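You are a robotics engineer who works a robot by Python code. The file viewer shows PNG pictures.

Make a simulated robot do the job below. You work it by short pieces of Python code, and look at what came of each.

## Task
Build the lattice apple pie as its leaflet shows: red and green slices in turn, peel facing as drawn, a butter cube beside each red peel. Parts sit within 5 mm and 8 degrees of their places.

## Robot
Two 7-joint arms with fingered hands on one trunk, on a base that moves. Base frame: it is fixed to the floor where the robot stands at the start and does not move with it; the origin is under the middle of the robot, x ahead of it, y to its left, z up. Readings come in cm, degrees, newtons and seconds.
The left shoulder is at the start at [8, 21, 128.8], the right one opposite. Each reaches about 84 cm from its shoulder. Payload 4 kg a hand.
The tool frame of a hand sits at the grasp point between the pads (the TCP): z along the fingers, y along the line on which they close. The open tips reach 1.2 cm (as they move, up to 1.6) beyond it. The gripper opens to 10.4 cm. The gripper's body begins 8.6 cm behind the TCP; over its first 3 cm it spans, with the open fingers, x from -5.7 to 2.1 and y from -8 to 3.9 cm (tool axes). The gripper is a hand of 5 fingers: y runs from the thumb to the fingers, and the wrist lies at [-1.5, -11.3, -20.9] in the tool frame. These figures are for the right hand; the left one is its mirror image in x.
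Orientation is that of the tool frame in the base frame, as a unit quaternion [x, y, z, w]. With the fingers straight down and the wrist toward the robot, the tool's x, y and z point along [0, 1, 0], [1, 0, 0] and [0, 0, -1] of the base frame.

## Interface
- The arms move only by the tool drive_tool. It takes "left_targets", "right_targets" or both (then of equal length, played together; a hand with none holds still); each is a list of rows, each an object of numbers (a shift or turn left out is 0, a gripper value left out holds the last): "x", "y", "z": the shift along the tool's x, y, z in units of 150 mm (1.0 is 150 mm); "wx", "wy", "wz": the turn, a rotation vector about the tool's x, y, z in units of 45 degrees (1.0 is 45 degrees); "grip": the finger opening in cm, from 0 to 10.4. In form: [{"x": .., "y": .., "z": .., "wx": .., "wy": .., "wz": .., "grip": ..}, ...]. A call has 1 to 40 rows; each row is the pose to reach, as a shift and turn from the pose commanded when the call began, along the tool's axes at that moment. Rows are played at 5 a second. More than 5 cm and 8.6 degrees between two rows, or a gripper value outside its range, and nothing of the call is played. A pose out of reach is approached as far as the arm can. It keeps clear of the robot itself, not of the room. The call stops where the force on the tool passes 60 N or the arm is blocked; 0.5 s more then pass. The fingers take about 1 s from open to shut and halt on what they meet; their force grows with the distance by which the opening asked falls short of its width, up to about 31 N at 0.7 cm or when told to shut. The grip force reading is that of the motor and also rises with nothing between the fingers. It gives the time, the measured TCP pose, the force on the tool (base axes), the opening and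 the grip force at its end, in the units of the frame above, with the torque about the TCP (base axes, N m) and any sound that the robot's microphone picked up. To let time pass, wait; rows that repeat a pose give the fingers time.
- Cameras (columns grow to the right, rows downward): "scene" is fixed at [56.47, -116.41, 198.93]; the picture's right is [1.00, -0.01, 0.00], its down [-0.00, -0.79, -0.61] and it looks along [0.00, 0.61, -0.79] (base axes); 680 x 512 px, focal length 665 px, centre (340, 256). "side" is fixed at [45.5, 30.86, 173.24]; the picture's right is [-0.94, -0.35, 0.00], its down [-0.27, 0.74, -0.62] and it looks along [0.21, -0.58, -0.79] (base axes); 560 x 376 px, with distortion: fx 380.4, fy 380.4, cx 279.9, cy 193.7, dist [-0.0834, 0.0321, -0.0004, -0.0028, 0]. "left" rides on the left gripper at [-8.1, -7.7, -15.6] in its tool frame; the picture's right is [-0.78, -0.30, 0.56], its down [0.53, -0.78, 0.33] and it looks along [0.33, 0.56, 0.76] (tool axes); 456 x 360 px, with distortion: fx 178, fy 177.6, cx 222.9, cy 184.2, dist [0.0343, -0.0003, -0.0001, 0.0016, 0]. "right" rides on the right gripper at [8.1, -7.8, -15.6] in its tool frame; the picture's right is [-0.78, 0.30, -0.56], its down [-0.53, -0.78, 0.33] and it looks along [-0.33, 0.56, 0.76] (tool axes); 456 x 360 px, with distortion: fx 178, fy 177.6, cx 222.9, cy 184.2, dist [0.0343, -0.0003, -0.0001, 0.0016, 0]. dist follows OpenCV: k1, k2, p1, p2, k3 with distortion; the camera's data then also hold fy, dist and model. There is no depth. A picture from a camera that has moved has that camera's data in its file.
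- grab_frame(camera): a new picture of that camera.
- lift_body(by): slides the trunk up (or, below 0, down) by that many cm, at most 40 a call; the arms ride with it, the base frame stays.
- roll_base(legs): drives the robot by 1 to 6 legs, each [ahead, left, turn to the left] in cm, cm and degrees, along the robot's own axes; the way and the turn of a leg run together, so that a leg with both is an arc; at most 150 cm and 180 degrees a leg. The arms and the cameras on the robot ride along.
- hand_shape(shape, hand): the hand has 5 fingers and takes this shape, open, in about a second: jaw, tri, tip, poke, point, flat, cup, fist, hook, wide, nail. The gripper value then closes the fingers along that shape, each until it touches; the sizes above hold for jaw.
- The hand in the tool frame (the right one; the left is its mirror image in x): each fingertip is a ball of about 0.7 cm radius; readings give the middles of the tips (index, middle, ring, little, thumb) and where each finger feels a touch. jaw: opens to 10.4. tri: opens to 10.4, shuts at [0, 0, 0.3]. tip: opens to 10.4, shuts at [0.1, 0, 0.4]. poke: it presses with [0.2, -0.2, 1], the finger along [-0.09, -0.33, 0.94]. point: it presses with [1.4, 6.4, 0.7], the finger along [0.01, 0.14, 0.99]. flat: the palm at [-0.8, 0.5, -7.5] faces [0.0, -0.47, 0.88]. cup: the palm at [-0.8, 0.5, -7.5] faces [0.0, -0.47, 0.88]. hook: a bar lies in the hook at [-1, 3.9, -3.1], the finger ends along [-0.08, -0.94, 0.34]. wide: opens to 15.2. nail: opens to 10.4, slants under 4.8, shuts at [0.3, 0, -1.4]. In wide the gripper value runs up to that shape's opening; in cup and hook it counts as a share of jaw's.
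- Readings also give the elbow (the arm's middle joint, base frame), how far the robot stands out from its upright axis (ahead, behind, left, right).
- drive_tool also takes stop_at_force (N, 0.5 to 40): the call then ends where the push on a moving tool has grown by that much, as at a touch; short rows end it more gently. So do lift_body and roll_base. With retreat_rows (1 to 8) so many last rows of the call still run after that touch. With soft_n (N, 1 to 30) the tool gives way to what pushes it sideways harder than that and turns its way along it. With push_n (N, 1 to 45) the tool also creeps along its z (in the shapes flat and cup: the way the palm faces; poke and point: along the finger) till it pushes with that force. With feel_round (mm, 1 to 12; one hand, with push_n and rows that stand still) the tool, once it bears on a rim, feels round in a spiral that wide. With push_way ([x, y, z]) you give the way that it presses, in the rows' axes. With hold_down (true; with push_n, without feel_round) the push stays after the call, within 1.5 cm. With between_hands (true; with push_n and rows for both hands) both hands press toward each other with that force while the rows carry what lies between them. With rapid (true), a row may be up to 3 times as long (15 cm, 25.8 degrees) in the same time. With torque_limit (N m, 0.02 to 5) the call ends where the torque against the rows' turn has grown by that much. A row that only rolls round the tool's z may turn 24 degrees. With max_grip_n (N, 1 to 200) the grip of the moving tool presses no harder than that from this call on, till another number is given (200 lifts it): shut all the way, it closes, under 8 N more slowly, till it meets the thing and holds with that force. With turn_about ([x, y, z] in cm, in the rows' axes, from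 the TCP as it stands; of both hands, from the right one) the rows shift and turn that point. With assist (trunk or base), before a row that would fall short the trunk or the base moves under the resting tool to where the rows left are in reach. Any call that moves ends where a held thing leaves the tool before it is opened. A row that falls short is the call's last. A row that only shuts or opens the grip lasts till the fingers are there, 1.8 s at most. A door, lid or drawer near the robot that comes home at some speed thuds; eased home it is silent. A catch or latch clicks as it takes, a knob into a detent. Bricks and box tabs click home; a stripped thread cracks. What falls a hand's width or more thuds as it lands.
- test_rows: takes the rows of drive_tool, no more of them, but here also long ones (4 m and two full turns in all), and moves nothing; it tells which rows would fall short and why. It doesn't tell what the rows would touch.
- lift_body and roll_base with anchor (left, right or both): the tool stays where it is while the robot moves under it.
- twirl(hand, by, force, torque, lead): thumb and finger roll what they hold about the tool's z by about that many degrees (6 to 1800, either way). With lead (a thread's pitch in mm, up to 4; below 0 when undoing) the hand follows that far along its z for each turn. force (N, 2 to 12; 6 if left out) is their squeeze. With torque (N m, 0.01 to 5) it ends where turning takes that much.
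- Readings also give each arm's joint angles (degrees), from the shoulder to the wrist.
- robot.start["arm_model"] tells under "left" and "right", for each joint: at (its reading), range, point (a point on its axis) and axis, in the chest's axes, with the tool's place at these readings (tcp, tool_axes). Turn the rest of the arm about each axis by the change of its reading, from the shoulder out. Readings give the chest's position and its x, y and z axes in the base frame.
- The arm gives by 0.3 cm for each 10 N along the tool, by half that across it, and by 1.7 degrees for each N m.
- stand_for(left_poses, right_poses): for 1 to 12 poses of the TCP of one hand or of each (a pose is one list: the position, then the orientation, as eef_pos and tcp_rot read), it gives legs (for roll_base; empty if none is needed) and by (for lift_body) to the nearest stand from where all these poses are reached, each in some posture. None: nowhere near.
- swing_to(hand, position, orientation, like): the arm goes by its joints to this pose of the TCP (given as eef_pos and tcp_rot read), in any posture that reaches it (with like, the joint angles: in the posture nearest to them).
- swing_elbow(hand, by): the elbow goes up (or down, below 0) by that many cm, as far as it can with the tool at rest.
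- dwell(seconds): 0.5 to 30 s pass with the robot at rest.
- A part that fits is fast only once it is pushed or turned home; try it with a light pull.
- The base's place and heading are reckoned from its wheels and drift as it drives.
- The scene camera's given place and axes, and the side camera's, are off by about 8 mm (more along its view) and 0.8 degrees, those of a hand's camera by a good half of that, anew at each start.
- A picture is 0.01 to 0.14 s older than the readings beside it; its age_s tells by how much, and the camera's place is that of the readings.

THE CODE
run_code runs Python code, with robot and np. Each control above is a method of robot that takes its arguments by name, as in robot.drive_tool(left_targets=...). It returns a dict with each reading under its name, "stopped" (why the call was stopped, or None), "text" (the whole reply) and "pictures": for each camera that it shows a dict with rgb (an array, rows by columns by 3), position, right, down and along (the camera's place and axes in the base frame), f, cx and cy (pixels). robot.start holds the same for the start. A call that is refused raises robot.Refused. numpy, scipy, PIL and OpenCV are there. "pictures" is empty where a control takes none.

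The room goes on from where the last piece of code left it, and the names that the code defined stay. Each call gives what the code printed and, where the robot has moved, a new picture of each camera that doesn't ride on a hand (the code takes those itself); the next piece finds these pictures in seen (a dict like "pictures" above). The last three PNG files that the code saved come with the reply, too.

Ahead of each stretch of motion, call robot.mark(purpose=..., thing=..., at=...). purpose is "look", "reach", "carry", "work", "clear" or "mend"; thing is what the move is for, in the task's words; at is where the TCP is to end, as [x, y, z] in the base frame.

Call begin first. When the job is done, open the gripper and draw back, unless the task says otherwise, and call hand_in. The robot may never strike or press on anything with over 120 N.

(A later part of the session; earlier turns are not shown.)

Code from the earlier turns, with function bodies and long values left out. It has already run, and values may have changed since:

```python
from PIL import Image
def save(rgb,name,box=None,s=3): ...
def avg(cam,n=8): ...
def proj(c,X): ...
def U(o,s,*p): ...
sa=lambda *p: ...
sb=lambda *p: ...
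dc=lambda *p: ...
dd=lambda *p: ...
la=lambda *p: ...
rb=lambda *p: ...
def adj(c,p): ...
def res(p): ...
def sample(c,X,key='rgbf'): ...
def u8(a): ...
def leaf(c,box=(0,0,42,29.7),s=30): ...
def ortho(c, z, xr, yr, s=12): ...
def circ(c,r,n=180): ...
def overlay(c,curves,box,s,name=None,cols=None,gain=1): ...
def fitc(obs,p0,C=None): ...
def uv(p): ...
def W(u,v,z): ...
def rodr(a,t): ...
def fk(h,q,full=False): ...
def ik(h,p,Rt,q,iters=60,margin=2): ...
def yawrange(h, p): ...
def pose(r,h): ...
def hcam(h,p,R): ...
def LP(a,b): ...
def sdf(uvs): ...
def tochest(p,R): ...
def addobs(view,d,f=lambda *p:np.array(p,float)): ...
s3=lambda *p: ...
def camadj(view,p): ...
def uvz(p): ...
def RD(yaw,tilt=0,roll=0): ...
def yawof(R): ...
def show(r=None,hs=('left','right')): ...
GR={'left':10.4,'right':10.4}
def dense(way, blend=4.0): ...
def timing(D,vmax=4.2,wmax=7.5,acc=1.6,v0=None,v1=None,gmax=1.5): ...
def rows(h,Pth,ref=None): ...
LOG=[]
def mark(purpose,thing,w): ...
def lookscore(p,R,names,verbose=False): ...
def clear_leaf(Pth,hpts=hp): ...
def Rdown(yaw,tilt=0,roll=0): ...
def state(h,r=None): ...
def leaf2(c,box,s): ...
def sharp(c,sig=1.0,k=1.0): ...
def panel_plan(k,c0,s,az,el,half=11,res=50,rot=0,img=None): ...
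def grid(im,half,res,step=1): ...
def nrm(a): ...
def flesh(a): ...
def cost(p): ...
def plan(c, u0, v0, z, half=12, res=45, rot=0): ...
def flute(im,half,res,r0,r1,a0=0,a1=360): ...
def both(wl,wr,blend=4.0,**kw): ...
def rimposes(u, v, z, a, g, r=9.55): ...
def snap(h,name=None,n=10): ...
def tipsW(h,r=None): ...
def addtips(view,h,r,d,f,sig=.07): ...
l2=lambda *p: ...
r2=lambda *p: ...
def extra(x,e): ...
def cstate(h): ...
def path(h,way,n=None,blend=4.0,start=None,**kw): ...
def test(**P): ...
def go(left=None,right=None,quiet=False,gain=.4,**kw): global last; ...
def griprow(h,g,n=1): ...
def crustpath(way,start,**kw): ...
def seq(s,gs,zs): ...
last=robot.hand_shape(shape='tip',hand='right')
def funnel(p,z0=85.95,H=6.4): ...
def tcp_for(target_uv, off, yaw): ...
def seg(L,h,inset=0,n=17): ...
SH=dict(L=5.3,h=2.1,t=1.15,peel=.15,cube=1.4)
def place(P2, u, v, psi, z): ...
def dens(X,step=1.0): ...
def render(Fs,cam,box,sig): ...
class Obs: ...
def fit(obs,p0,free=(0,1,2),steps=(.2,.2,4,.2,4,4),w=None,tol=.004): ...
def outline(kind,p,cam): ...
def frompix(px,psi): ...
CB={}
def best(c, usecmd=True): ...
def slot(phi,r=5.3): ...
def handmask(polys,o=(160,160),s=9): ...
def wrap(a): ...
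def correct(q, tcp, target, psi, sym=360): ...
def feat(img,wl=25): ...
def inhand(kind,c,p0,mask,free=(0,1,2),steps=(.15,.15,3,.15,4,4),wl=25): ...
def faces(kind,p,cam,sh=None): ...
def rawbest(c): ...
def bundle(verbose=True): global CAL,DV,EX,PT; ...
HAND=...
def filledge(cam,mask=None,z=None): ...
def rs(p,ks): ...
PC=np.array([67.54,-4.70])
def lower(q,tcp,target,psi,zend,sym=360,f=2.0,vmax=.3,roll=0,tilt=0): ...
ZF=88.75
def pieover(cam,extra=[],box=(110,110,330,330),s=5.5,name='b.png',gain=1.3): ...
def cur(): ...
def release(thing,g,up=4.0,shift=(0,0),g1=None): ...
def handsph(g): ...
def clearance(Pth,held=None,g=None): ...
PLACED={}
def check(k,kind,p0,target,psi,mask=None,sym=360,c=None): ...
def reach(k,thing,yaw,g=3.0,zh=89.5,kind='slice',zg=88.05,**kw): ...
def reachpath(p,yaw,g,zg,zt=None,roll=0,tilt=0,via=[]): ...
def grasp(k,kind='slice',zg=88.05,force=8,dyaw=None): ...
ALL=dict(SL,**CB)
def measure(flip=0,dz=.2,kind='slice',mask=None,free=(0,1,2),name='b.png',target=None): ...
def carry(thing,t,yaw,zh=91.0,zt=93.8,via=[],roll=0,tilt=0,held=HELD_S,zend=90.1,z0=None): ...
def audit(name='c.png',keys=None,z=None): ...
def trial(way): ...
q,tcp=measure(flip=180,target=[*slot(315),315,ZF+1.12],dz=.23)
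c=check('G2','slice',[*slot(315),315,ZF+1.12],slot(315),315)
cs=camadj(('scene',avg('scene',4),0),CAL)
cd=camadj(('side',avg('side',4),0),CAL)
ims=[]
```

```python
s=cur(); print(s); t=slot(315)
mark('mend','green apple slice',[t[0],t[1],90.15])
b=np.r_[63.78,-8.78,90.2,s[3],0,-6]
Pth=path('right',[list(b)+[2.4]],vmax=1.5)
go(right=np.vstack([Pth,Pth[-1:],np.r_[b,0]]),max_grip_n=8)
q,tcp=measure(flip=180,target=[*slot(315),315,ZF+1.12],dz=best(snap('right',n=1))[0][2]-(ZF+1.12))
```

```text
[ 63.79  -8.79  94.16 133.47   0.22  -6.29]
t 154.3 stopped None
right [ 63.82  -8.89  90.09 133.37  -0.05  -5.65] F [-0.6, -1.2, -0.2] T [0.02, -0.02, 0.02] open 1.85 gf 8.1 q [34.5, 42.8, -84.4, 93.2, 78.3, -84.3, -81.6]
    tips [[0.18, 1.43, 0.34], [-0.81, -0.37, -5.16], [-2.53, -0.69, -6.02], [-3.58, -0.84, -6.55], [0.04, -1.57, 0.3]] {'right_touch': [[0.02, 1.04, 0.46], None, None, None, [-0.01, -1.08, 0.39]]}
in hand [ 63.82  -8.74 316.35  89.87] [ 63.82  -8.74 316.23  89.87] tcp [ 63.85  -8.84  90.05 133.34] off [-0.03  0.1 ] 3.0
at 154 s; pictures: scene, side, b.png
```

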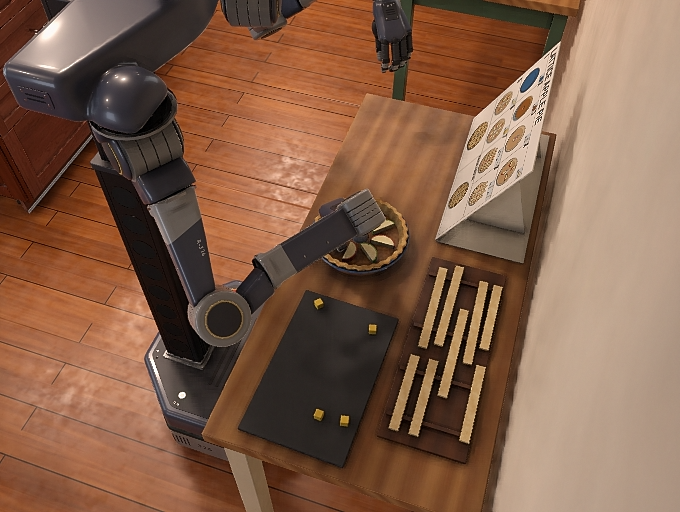

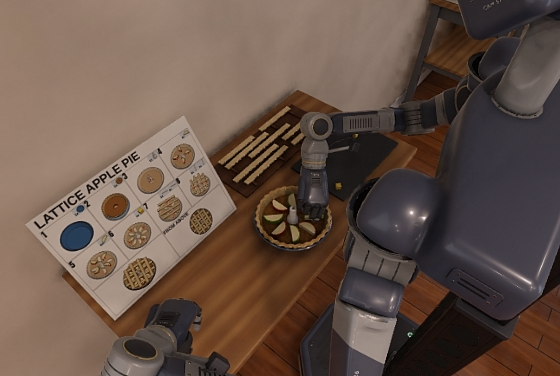

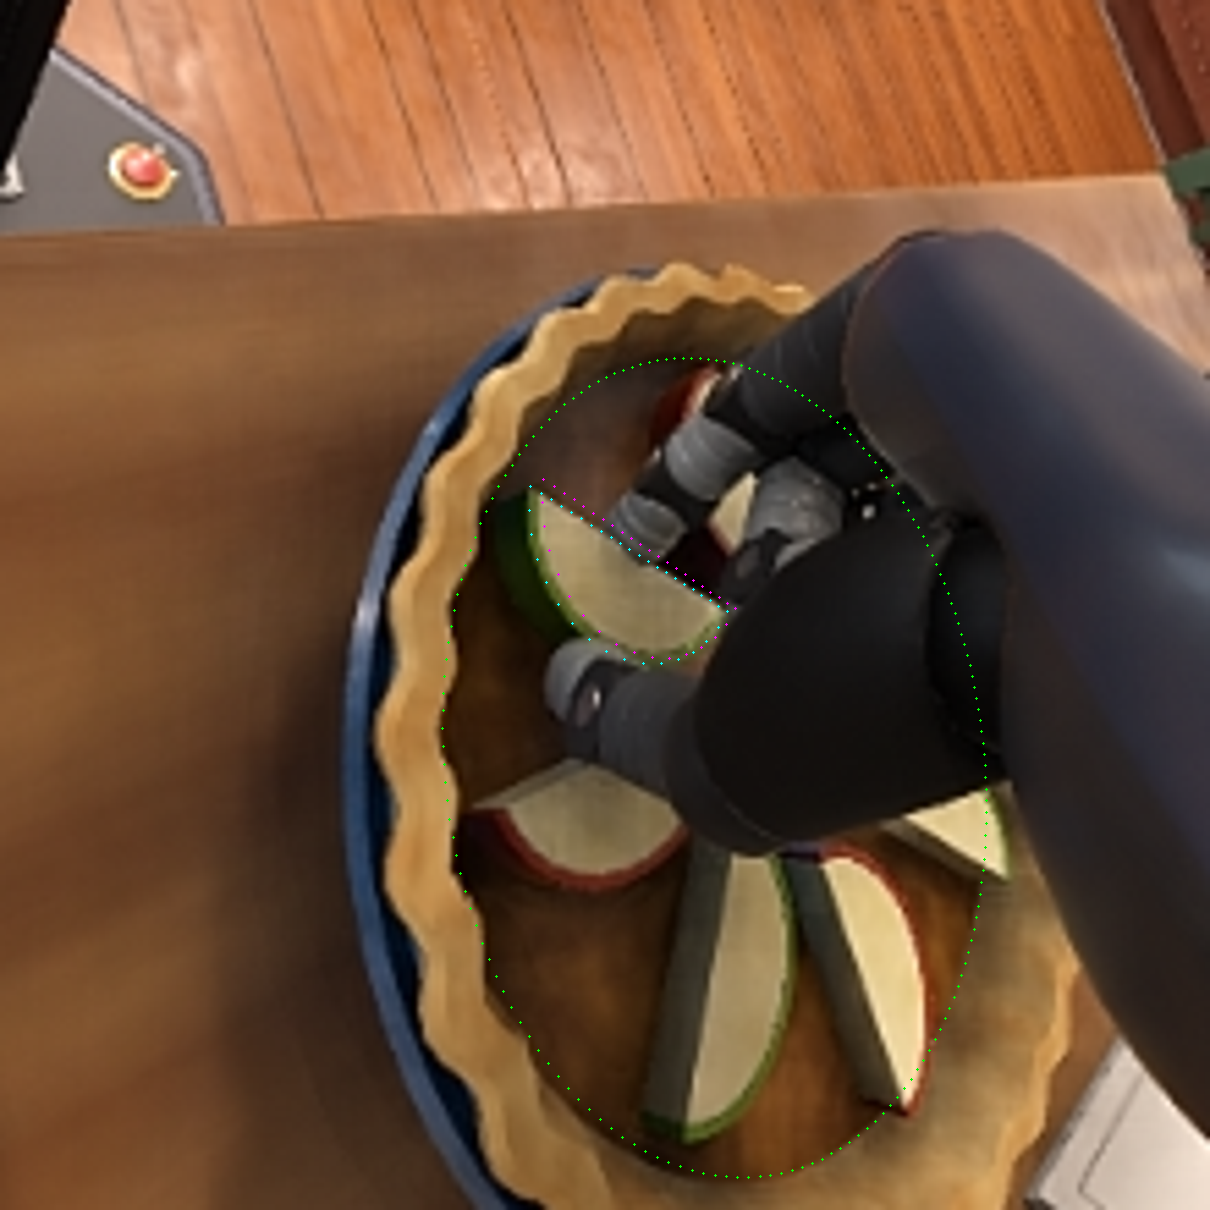

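```python
s=cur(); d=np.array([-.03,.35])
go(right=np.array([np.r_[s[:2],s[2]+.2,s[3:],0],np.r_[s[:2]+d,s[2]+.2,s[3]-1,s[4:],0],np.r_[s[:2]+d,s[2]-.02,s[3]-1,s[4:],0]]))
q,tcp=measure(flip=180,target=[*slot(315),315,ZF+1.12],dz=best(snap('right',n=1))[0][2]-(ZF+1.12)); print(q[:2]-slot(315))
if np.linalg.norm(q[:2]-slot(315))<.17:
    release('green apple slice',2.4,up=4.0)
    c=check('G2','slice',[*slot(315),315,ZF+1.12],slot(315),315)
    audit(keys=['G2'])
```

```text
t 155.3 stopped None
right [ 63.67  -8.48  90.13 132.43  -0.    -5.51] F [-0.4, 0.0, 0.0] T [0.02, 0.01, 0.01] open 1.85 gf 8.4 q [34.2, 43.2, -85.1, 93.5, 78.4, -83.1, -80.0]
    tips [[0.18, 1.43, 0.34], [-0.83, -0.22, -5.77], [-2.56, -0.48, -6.45], [-3.75, -0.62, -7.12], [0.05, -1.65, 0.18]] {'right_touch': [[0.09, 0.93, 0.42], None, None, None, [0.04, -1.12, 0.29]]}
in hand [ 63.62  -8.27 316.02  89.87] [ 63.61  -8.27 316.03  89.87] tcp [ 63.64  -8.46  90.16 132.4 ] off [-0.02  0.19] 3.6
[-0.18  0.18]
at 155 s; pictures: scene, side, b.png
```

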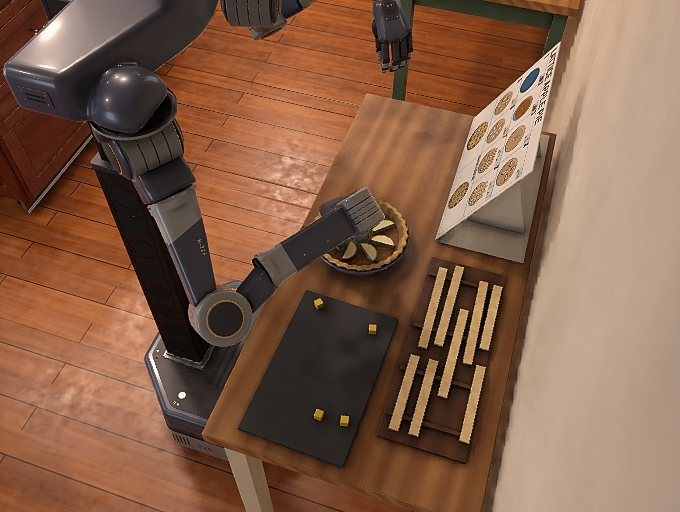

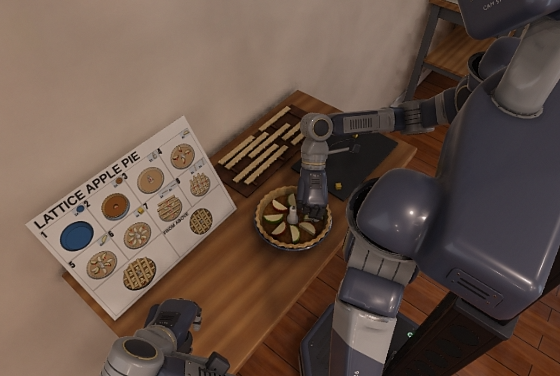

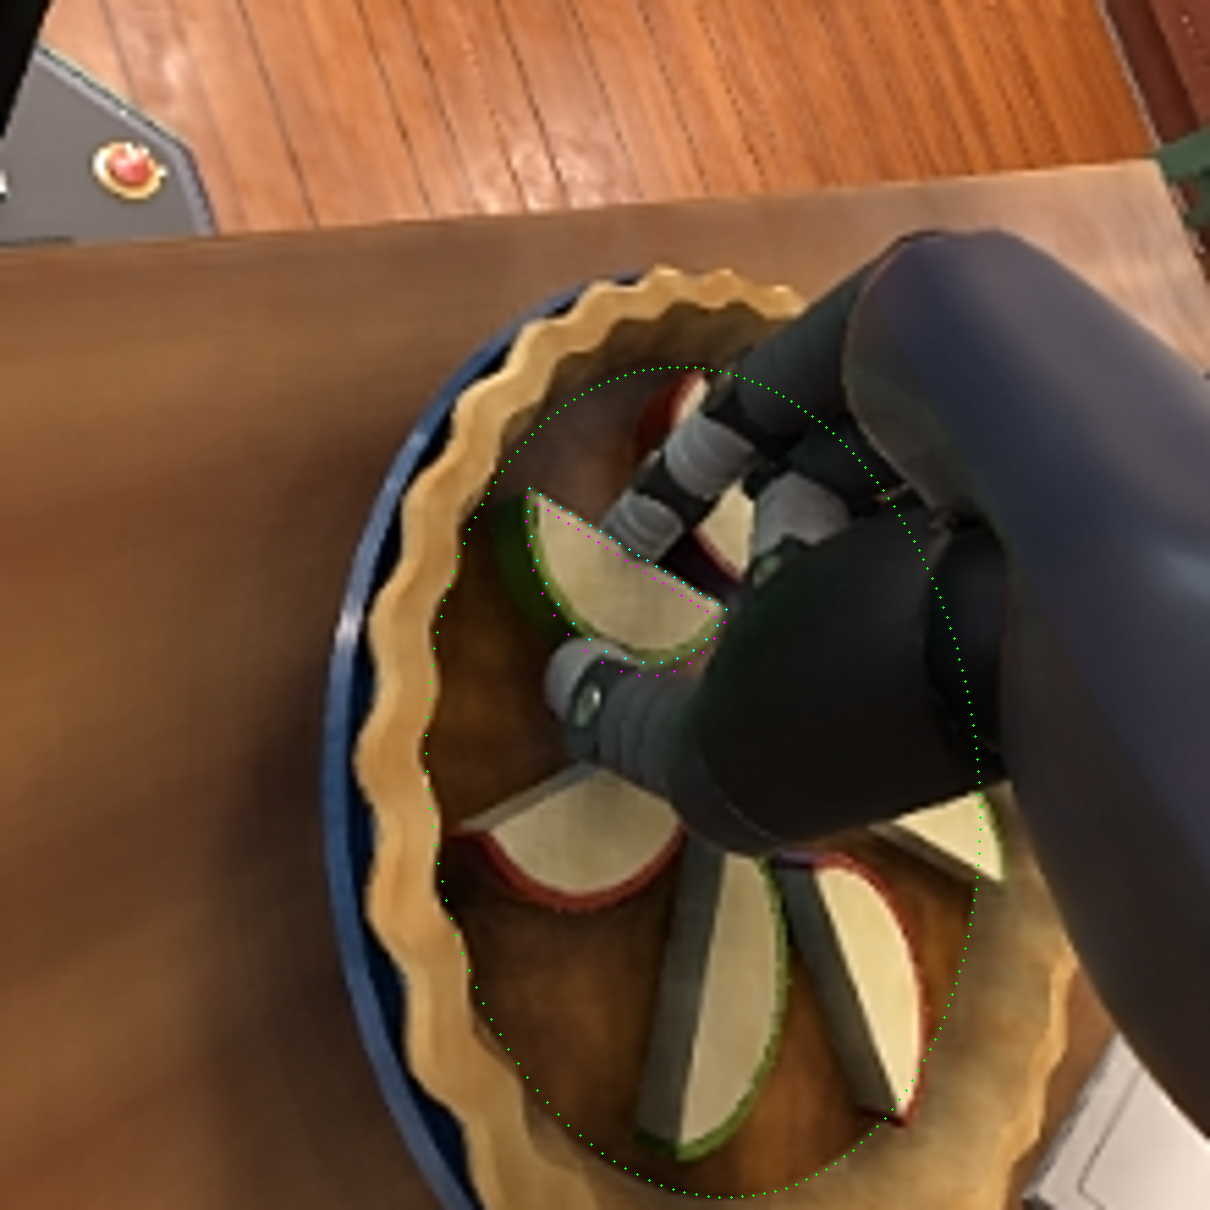

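```python
CONS={'R3':(-1.5,-.5,-2.5),'R4':(0,-.4,.2),'R2':(.3,.3,-.5),'R1':(1.4,-1.5,1.7),'G3':(-1,-.6,2.5),'G4':(-.7,0,.1),'G1':(1.1,.4,2.7)}
for k,e in CONS.items(): PLACED[k]=('slice',PLACED[k][2]+np.r_[np.array(e[:2])/10,e[2],0],PLACED[k][2])
def bias(c,keys):
    o=[]
    for k in keys:
        qq,_,_=inhand('slice',c,PLACED[k][1],HAND,wl=50,free=(0,1)); o.append(qq[:2]-PLACED[k][1][:2])
    print('bias mm',np.round(np.array(o)*10,1).tolist()); return np.median(o,0)
c=snap('right'); b=bias(c,['R3','G3','R4']); print((q[:2]-b-slot(315))*10)
PLACED['G2']=('slice',np.r_[q[:2]-b,q[2:]],PLACED['G2'][2]); audit(keys=['G2'])
```

```text
bias mm [[-0.8, 0.5], [-0.9, 0.2], [-0.4, 0.2]]
[-0.92  1.52]
G2 hand [-0.9  1.5  1. ] scene [ 0.3 -3.  -4.9] side [ -1.8   8.8 -20.4]
at 155 s; pictures: c.png
```

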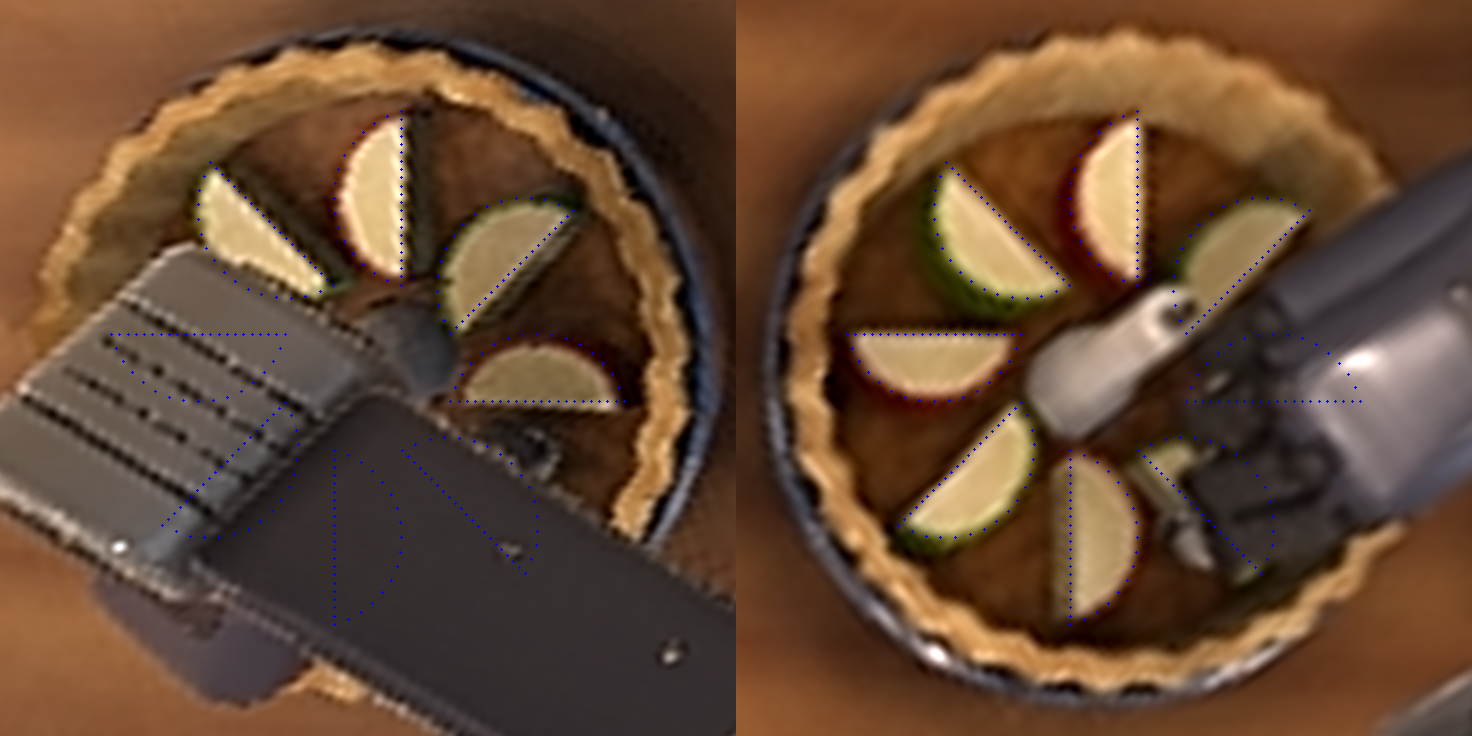

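```python
release('green apple slice',2.4,up=4.0)
c=check('G2','slice',[*slot(315),315,ZF+1.12],slot(315),315); b=bias(c,['R3','G3','R4']); print((PLACED['G2'][1][:2]-b-slot(315))*10)
SH['cube']=1.39
reach('b1','butter cube',CB['b1'][2]+90,g=2.4,zh=89.9,zg=88.25)
def cubelook(k):
    c=snap('right',n=10); out=[]
    for wl in(None,50):
        q,tcp,cam=inhand('cube',c,ALL[k],HAND2,wl=wl); out.append(q)
    print('seen',out,'known',ALL[k],'tcp',tcp); q=np.mean(out,0)
    overlay(cam,[outline('cube',q,cam)],(185,190,255,260),10,'a.png',gain=1.4); return q,tcp
HAND2=handmask([[(415,700),(462,625),(560,630),(680,660),(720,560),(790,480),(1400,300),(1400,1300),(900,1000),(440,830)],[(520,420),(570,320),(670,215),(950,0),(1400,0),(1400,400),(780,530),(640,465),(580,480)]])
q,tcp=cubelook('b1'); audit(keys=['G2','R3','R1'])
```

```text
t 157.4 stopped None
right [ 63.69  -8.41  94.07 132.42   0.02  -5.62] F [-1.2, 0.5, 1.4] T [0.01, 0.02, -0.04] open 2.34 gf 0.1 q [32.5, 46.4, -80.9, 97.6, 81.2, -86.6, -74.9]
    tips [[0.02, 1.88, 0.4], [-0.95, -0.33, -4.67], [-2.52, -0.74, -5.51], [-3.58, -0.73, -6.28], [-0.02, -2.02, 0.32]] {}
placed G2 [ 63.53  -8.35 317.02  89.87] error mm [-2.7  1. ] deg 2.0
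bias mm [[-1.4, -0.6], [-1.5, -0.1], [-1.2, -0.5]]
[-1.31  1.53]
rows 7 clearance [4.6  1.86]
t 159.3 stopped None
right [ 64.87 -23.04  89.83 138.05  -0.24  -0.42] F [0.4, 0.1, -0.4] T [0.03, -0.05, -0.01] open 2.34 gf 0.1 q [53.7, 48.1, -88.1, 90.6, 84.8, -98.5, -99.3]
    tips [[0.02, 1.88, 0.4], [-0.95, -0.33, -4.67], [-2.52, -0.74, -5.51], [-3.6, -0.96, -6.2], [-0.02, -2.02, 0.32]] {}
seen [array([ 64.85, -23.02,  45.47,  88.1 ]), array([ 64.84, -23.02,  46.13,  88.1 ])] known [ 64.81 -23.09  48.03  88.1 ] tcp [ 64.87 -22.99  89.83 138.01]
G2 hand [-2.7  1.   2. ] scene [-1.6  0.3  1.8] side [-1.1  0.3  1.5]
R3 hand [-1.5 -0.5 -2.5] scene [-1.3 -1.7 -3. ] side [-1.3 -0.8 -2.9]
R1 hand [ 1.4 -1.5  1.7] scene [ 1.3 -1.8  2. ] side [ 1.5 -1.7  1.8]
at 159 s; pictures: scene, side, b.png, a.png, c.png
```

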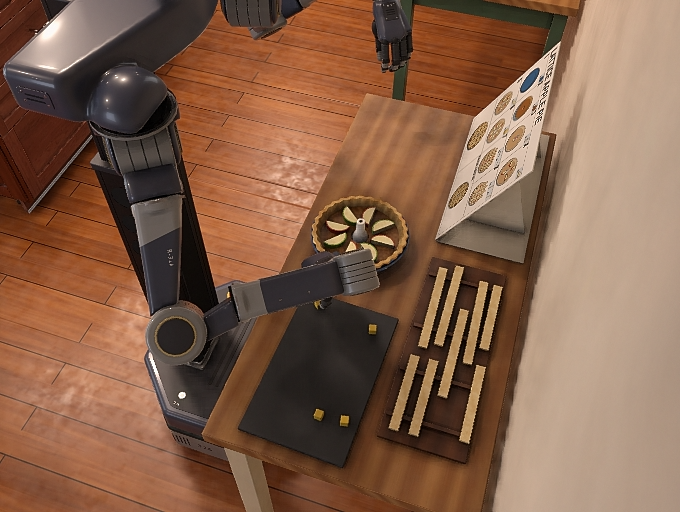

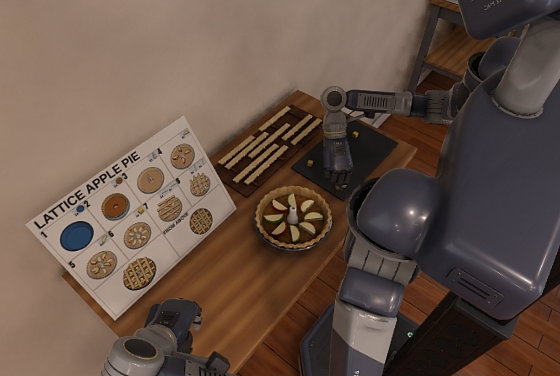

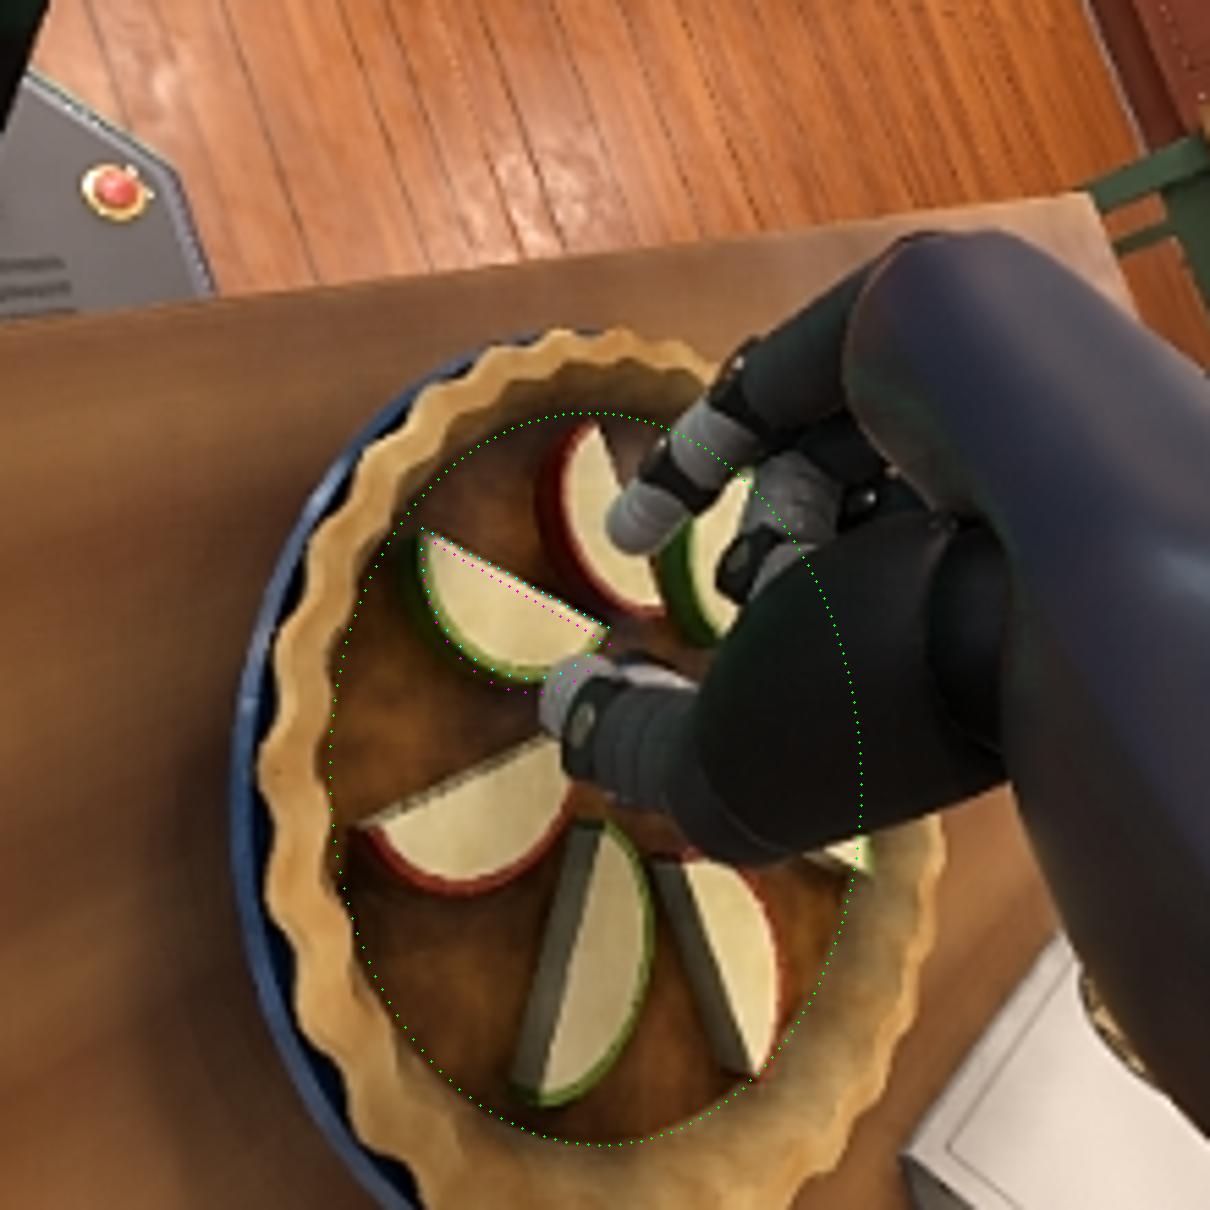

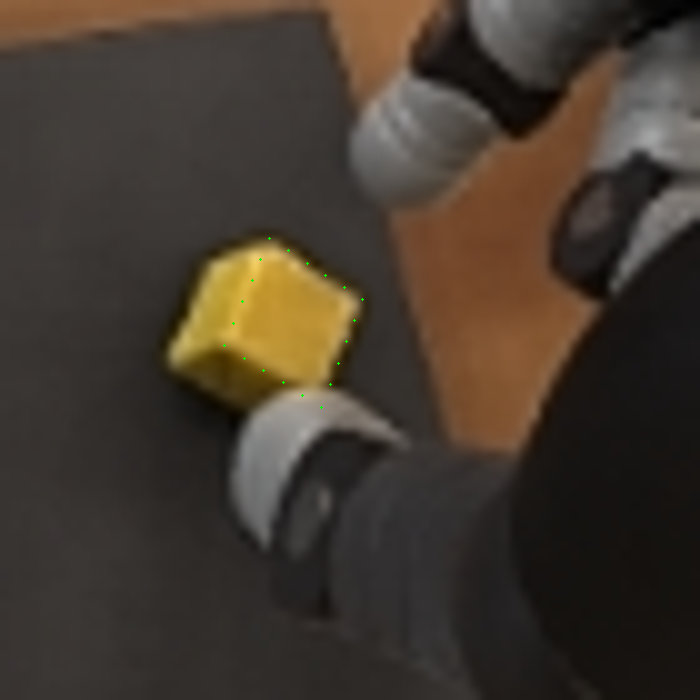

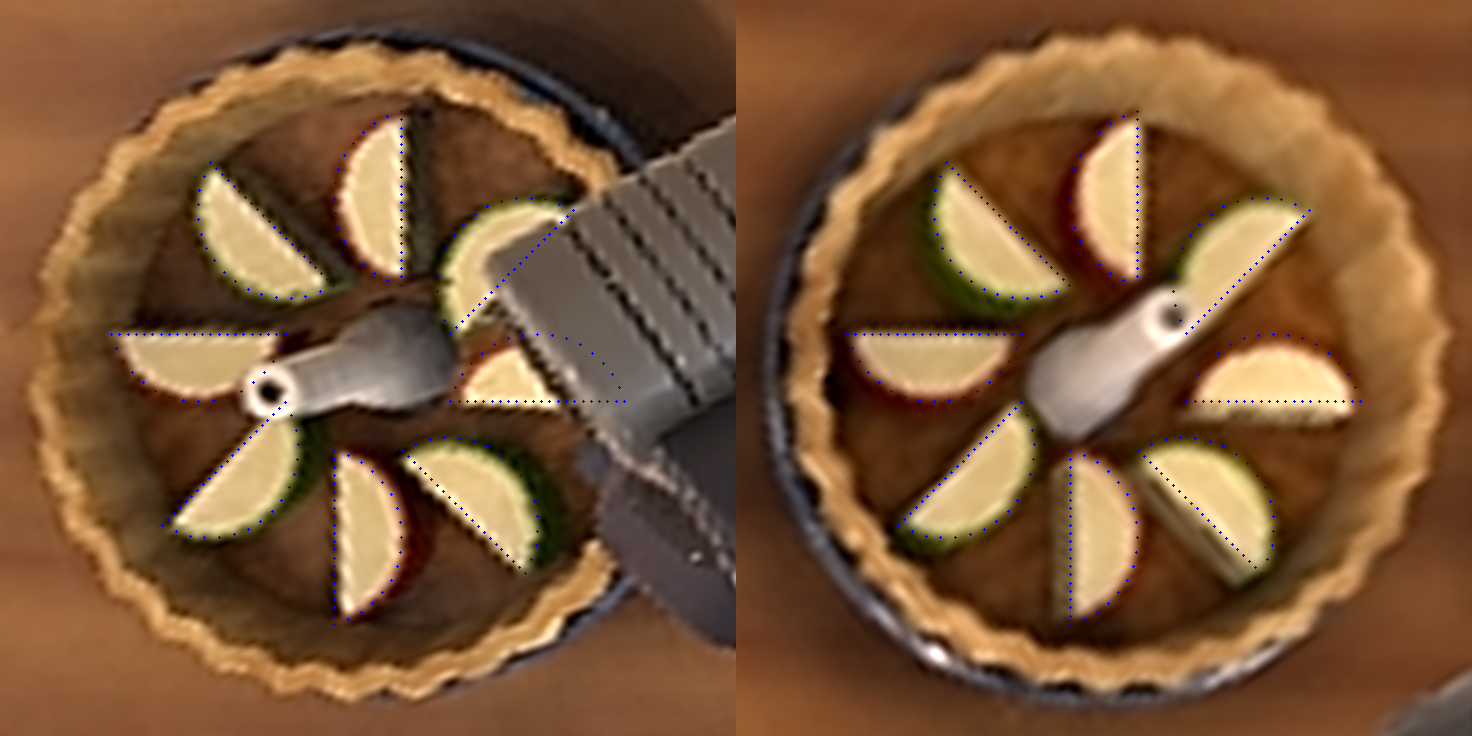

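```python
PLACED['G2']=('slice',PLACED['G2'][2]+np.array([-.13,.05,1.7,0]),PLACED['G2'][2])
def cubegrasp(k,q,tcp,zg=88.25):
    s=cur(); tg=.5*(q[:2]+ALL[k][:2]); psi=q[2]+.25*((ALL[k][2]-q[2]+45)%90-45)
    ref=.5*(tcp[:3]+s[:3]); end=s.copy(); end[:3]+=np.r_[tg,zg]-ref; end[3]+=(psi-s[3]+45)%90-45
    mid=end.copy(); mid[2]=s[2]+(end[2]-s[2])*.55; g=GR['right']
    go(right=np.array([np.r_[mid,g],np.r_[end,g],np.r_[end,g],np.r_[end,0]]),max_grip_n=6)
cubegrasp('b1',q,tcp)
HELD_C=np.array([[0,0,.85,.8]])
RB=6.8
if last['right_opening']>.6 and last.get('right_touch'):
    carry('butter cube',slot(22.5,RB-.05),112.5,zh=91.8,zt=94.0,held=HELD_C,zend=90.3)
    c=snap('right'); save(u8(c['rgbf']*1.3),'b.png',(160,160,290,290),9)
```

```text
t 161.3 stopped None
right [ 64.75 -23.02  88.17 136.52  -0.25  -0.42] F [0.0, 0.2, -0.8] T [-0.02, -0.01, 0.01] open 0.95 gf 5.8 q [54.8, 46.4, -89.4, 89.1, 83.0, -96.9, -100.3]
    tips [[0.04, 0.99, 0.48], [-0.9, -0.23, -5.09], [-2.52, -0.67, -5.99], [-3.56, -0.76, -6.6], [-0.01, -1.56, 0.19]] {'right_touch': [[0.06, 0.51, 0.41], None, None, None, [0.08, -0.93, 0.3]]}
rows 8 clearance [2.35 0.68]
t 163.4 stopped None
right [ 70.05 -10.97  91.9  112.28   0.11   0.23] F [-0.1, -0.1, 0.2] T [0.03, 0.0, 0.01] open 0.87 gf 5.6 q [34.3, 47.4, -78.3, 87.0, 80.4, -81.8, -67.2]
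    tips [[0.04, 0.99, 0.48], [-0.89, -0.16, -5.89], [-2.55, -0.4, -6.59], [-3.74, -0.58, -7.2], [-0.01, -1.56, 0.19]] {'right_touch': [[0.15, 0.47, 0.43], None, None, None, [0.04, -0.96, 0.32]]}
at 163 s; pictures: scene, side, b.png
```

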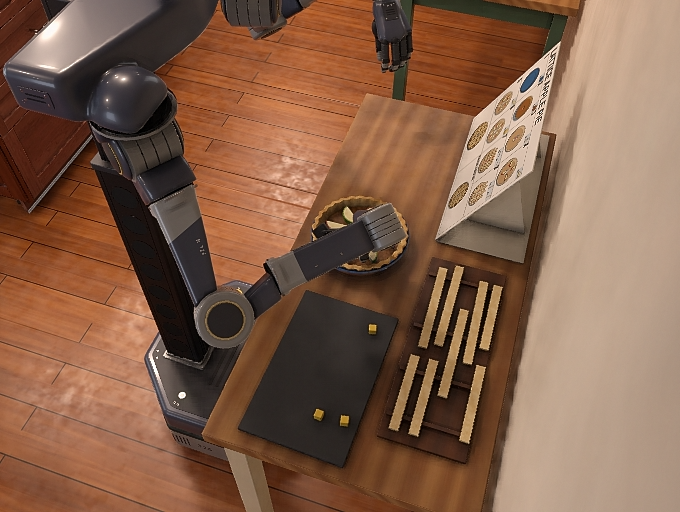

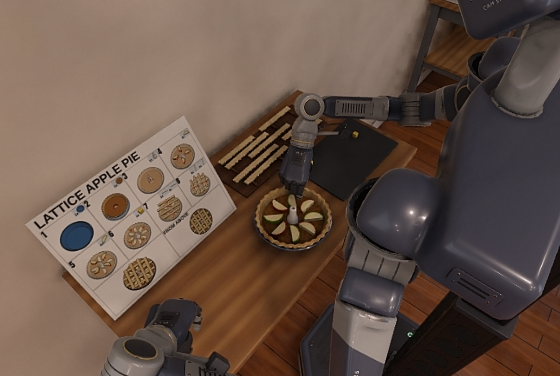

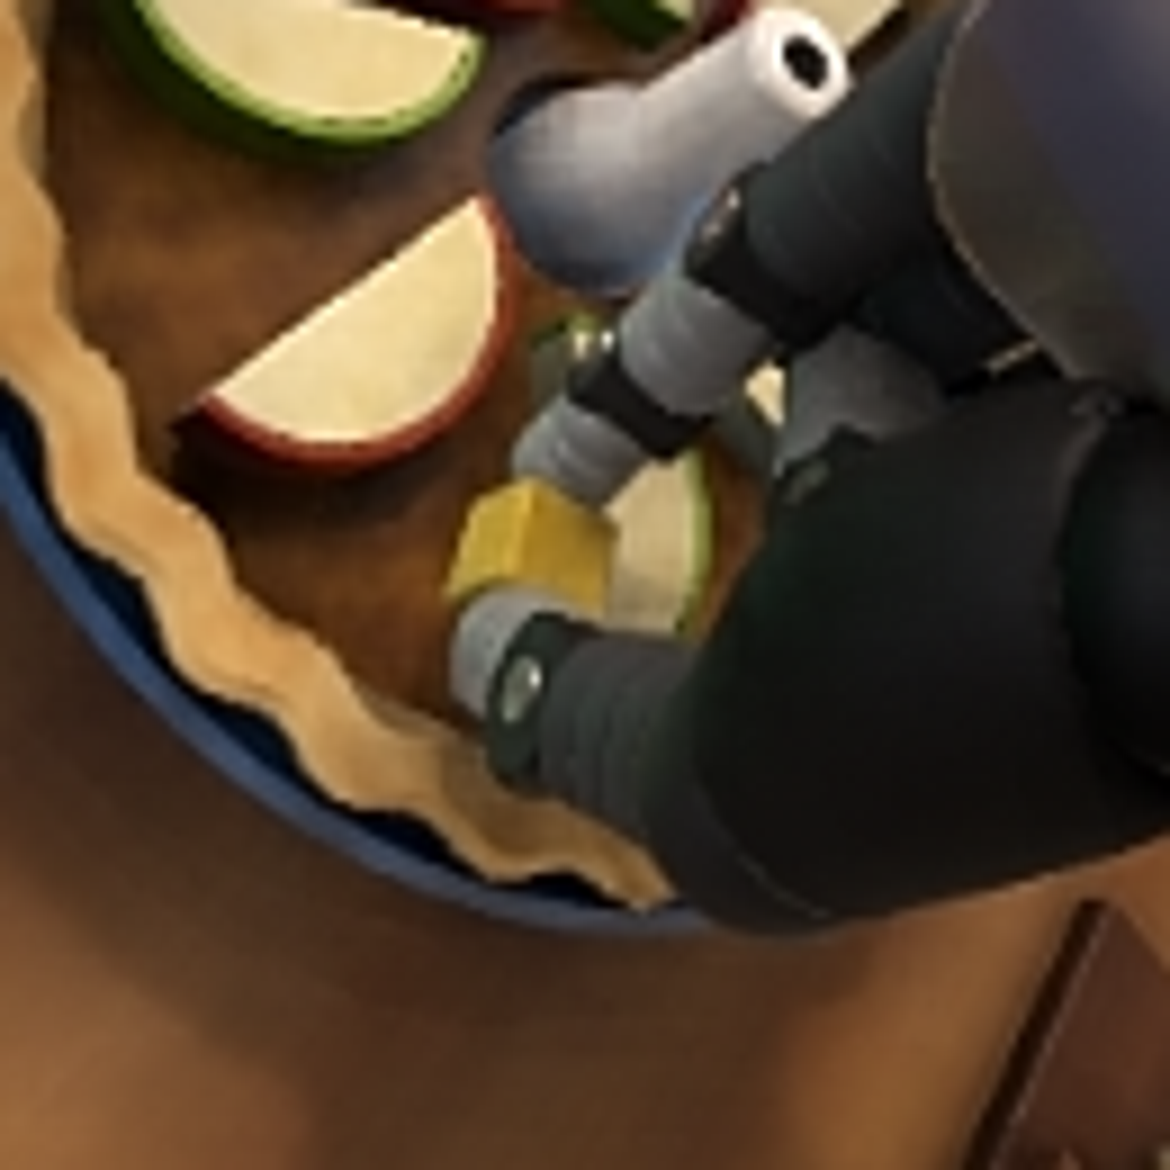

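```python
MASK_C=handmask([[(440,660),(452,605),(485,578),(530,575),(580,597),(620,622),(690,632),(720,560),(790,480),(1400,300),(1400,1300),(900,1000),(450,800)],[(500,465),(560,370),(670,235),(950,0),(1400,0),(1400,400),(780,530),(650,470),(600,512),(560,485),(530,472)]])
def cubemeasure(phi,nb,dz):
    c=snap('right',n=10); p,R,cam=best(c); s=np.r_[uvz(p),yawof(R)]; a=np.radians(s[3]); o=s[:2]-.2*np.array([np.cos(a),np.sin(a)]); out=[]
    for wl in(None,50):
        q,tcp,cam=inhand('cube',c,[o[0],o[1],s[3],s[2]-dz],MASK_C,wl=wl); out.append(q)
    q=np.mean(out,0); d=q[:2]-tcp[:2]; off=np.array([d@[-np.sin(a),np.cos(a)],d@[np.cos(a),np.sin(a)]])
    print('in hand',out[0],out[1],'tcp',tcp,'cmd',cur(),'off (tool x,y)',off,round(q[2]-tcp[3],1))
    b=bias(c,nb)
    overlay(cam,[outline('cube',q,cam)]+[outline('slice',PLACED[k][1],cam) for k in nb],(160,160,290,290),8,'b.png',gain=1.3)
    return q,tcp,b
q,tcp,b=cubemeasure(22.5,['R3','G2'],.1)
```

```text
in hand [ 70.19 -11.15 115.08  91.7 ] [ 70.21 -11.24 115.64  91.7 ] tcp [ 70.03 -10.98  91.8  112.25] cmd [ 70.09 -10.95  91.84 112.41   0.04   0.09] off (tool x,y) [-0.07 -0.26] 3.1
bias mm [[-0.6, 0.5], [-0.9, 1.3]]
at 163 s; pictures: b.png
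```

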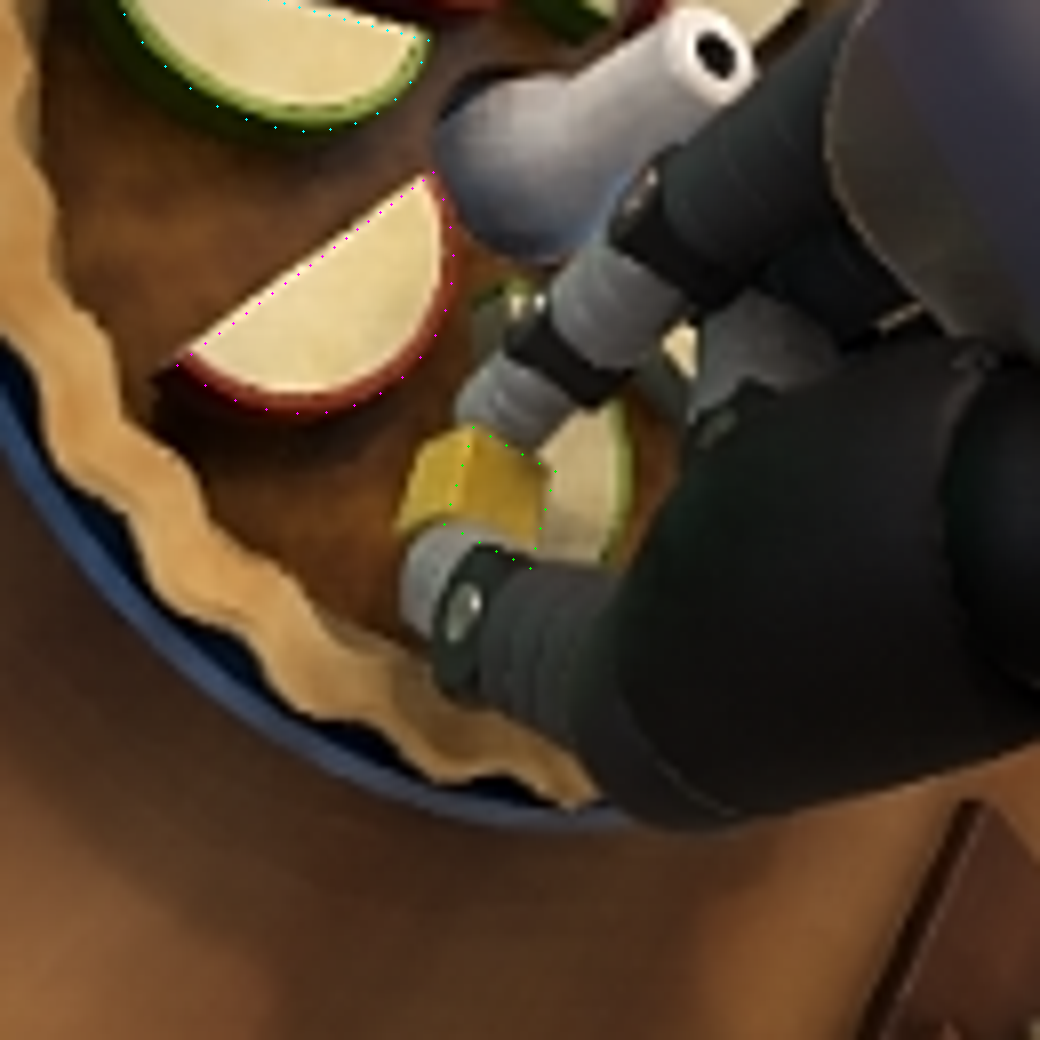

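```python
def lower2(q,tcp,b,target,dyaw,zend,f=2.0,vmax=.3,roll=0,tilt=0,w=.6):
    # w: share of the measured pose error that is taken as lasting
    s=cur(); here=s[:2]+w*(tcp[:2]-b-s[:2]); a=np.radians(dyaw); o=q[:2]-tcp[:2]; o=np.array([o[0]*np.cos(a)-o[1]*np.sin(a),o[0]*np.sin(a)+o[1]*np.cos(a)])
    d=np.array(target)-o-here; print('correction',d,dyaw)
    n=max(2,int(np.ceil((s[2]-zend)/vmax))); zs=np.linspace(s[2],zend,n+1)[1:]; k=np.minimum(1,np.arange(1,n+1)/max(1,min(2,n-2)))
    Pth=np.array([[*(s[:2]+d*a),z,s[3]+dyaw*a,tilt,roll,0] for a,z in zip(k,zs)])
    return go(right=Pth,**({'stop_at_force':f} if f else {}))
lower2(q,tcp,b,slot(22.5,6.72),-1.0,89.9)
q,tcp,b=cubemeasure(22.5,['R3','G2'],.1); print('error mm',(q[:2]-b-slot(22.5,6.82))*10)
```

```text
correction [-0.15  0.33] -1.0
t 165.5 stopped stopped in row 7 (right hand): the force on the tool changed by as much as was asked; the commanded pose now lies on the row's line, as far along as the tool got
right [ 69.84 -10.69  90.17 111.25   0.34   0.24] F [0.5, -0.1, 1.2] T [-0.03, -0.02, 0.03] open 0.86 gf 6.0 q [34.5, 45.6, -79.2, 85.8, 78.5, -80.1, -67.8]
    tips [[0.09, 0.93, 0.37], [-0.89, -0.16, -5.89], [-2.55, -0.4, -6.59], [-3.74, -0.58, -7.2], [-0.04, -1.47, 0.43]] {'right_touch': [[0.12, 0.52, 0.39], None, None, None, [0.13, -0.81, 0.29]]}
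in hand [ 69.9  -10.85 113.02  90.15] [ 69.92 -10.85 111.31  90.15] tcp [ 69.83 -10.67  90.25 111.25] cmd [ 69.84 -10.69  90.17 111.25   0.34   0.24] off (tool x,y) [-0.01 -0.2 ] 0.9
bias mm [[-1.6, 0.8], [-2.3, 1.6]]
error mm [-0.47  0.27]
at 166 s; pictures: scene, side, b.png
```

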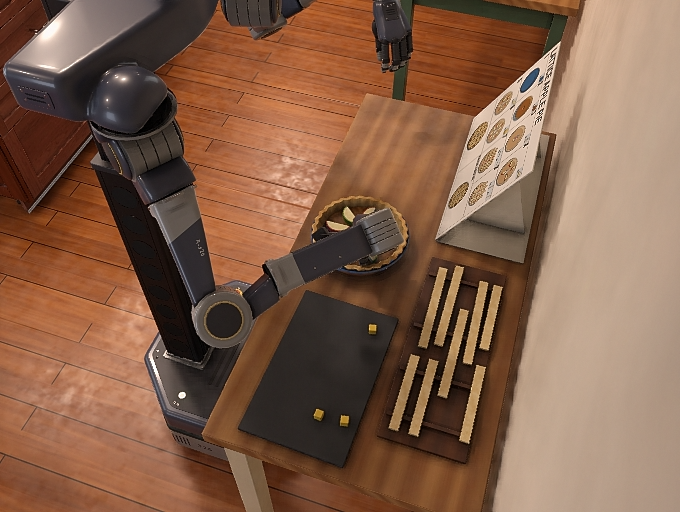

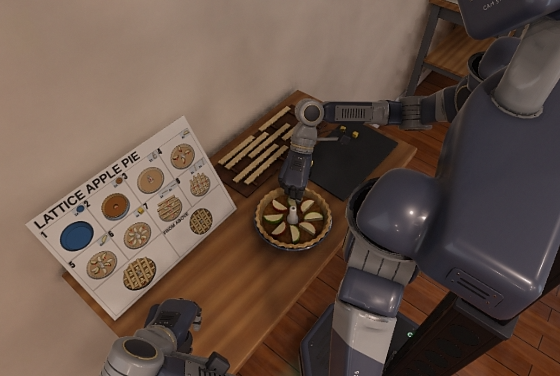

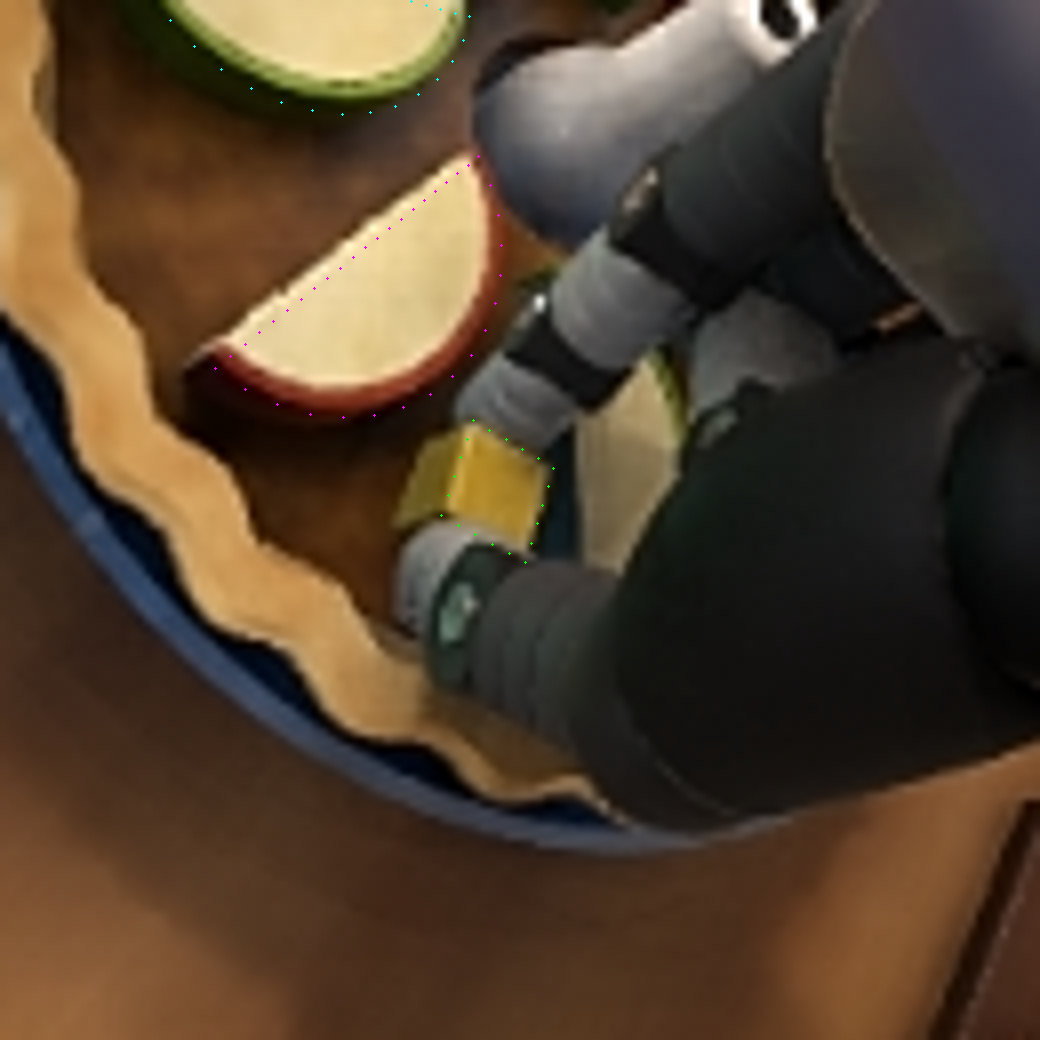

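```python
def cubecheck(k,phi,nb):
    c=snap('right',n=10); tg=slot(phi,6.82); psi=phi; out=[]
    for wl in(None,50):
        q,_,cam=inhand('cube',c,[*tg,psi,ZF+1.39],HAND2,wl=wl); out.append(q)
    b=bias(c,nb); q=np.mean(out,0); q[:2]-=b
    print(k,'error mm',((q[:2]-tg)*10).round(1),'deg',[round((o[2]-psi+45)%90-45,1) for o in out]); PLACED[k]=('cube',q,np.r_[tg,psi,q[3]])
    pieover(cam,[outline('cube',np.mean(out,0),cam)]+[outline('slice',PLACED[j][1],cam) for j in nb]); return c
release('butter cube',1.7,up=4.0); print([l.get('right_touch') for l in LOG[-1:]])
c=cubecheck('b1',22.5,['R3','G2'])
```

```text
t 167.8 stopped None
right [ 70.03 -10.53  94.21 111.25   0.34   0.24] F [0.7, 0.3, -0.4] T [-0.01, 0.0, -0.02] open 1.9 gf 0.0 q [33.5, 48.8, -75.9, 89.6, 80.7, -83.7, -63.2]
    tips [[-0.02, 1.57, 0.39], [-0.84, -0.32, -4.92], [-2.51, -0.61, -5.74], [-3.55, -1.0, -6.31], [-0.05, -1.68, 0.31]] {}
[None]
bias mm [[-0.2, 1.1], [-0.8, 2.1]]
b1 error mm [-1.5  2.3] deg [np.float64(-0.6), np.float64(-1.4)]
at 168 s; pictures: scene, side, b.png
```

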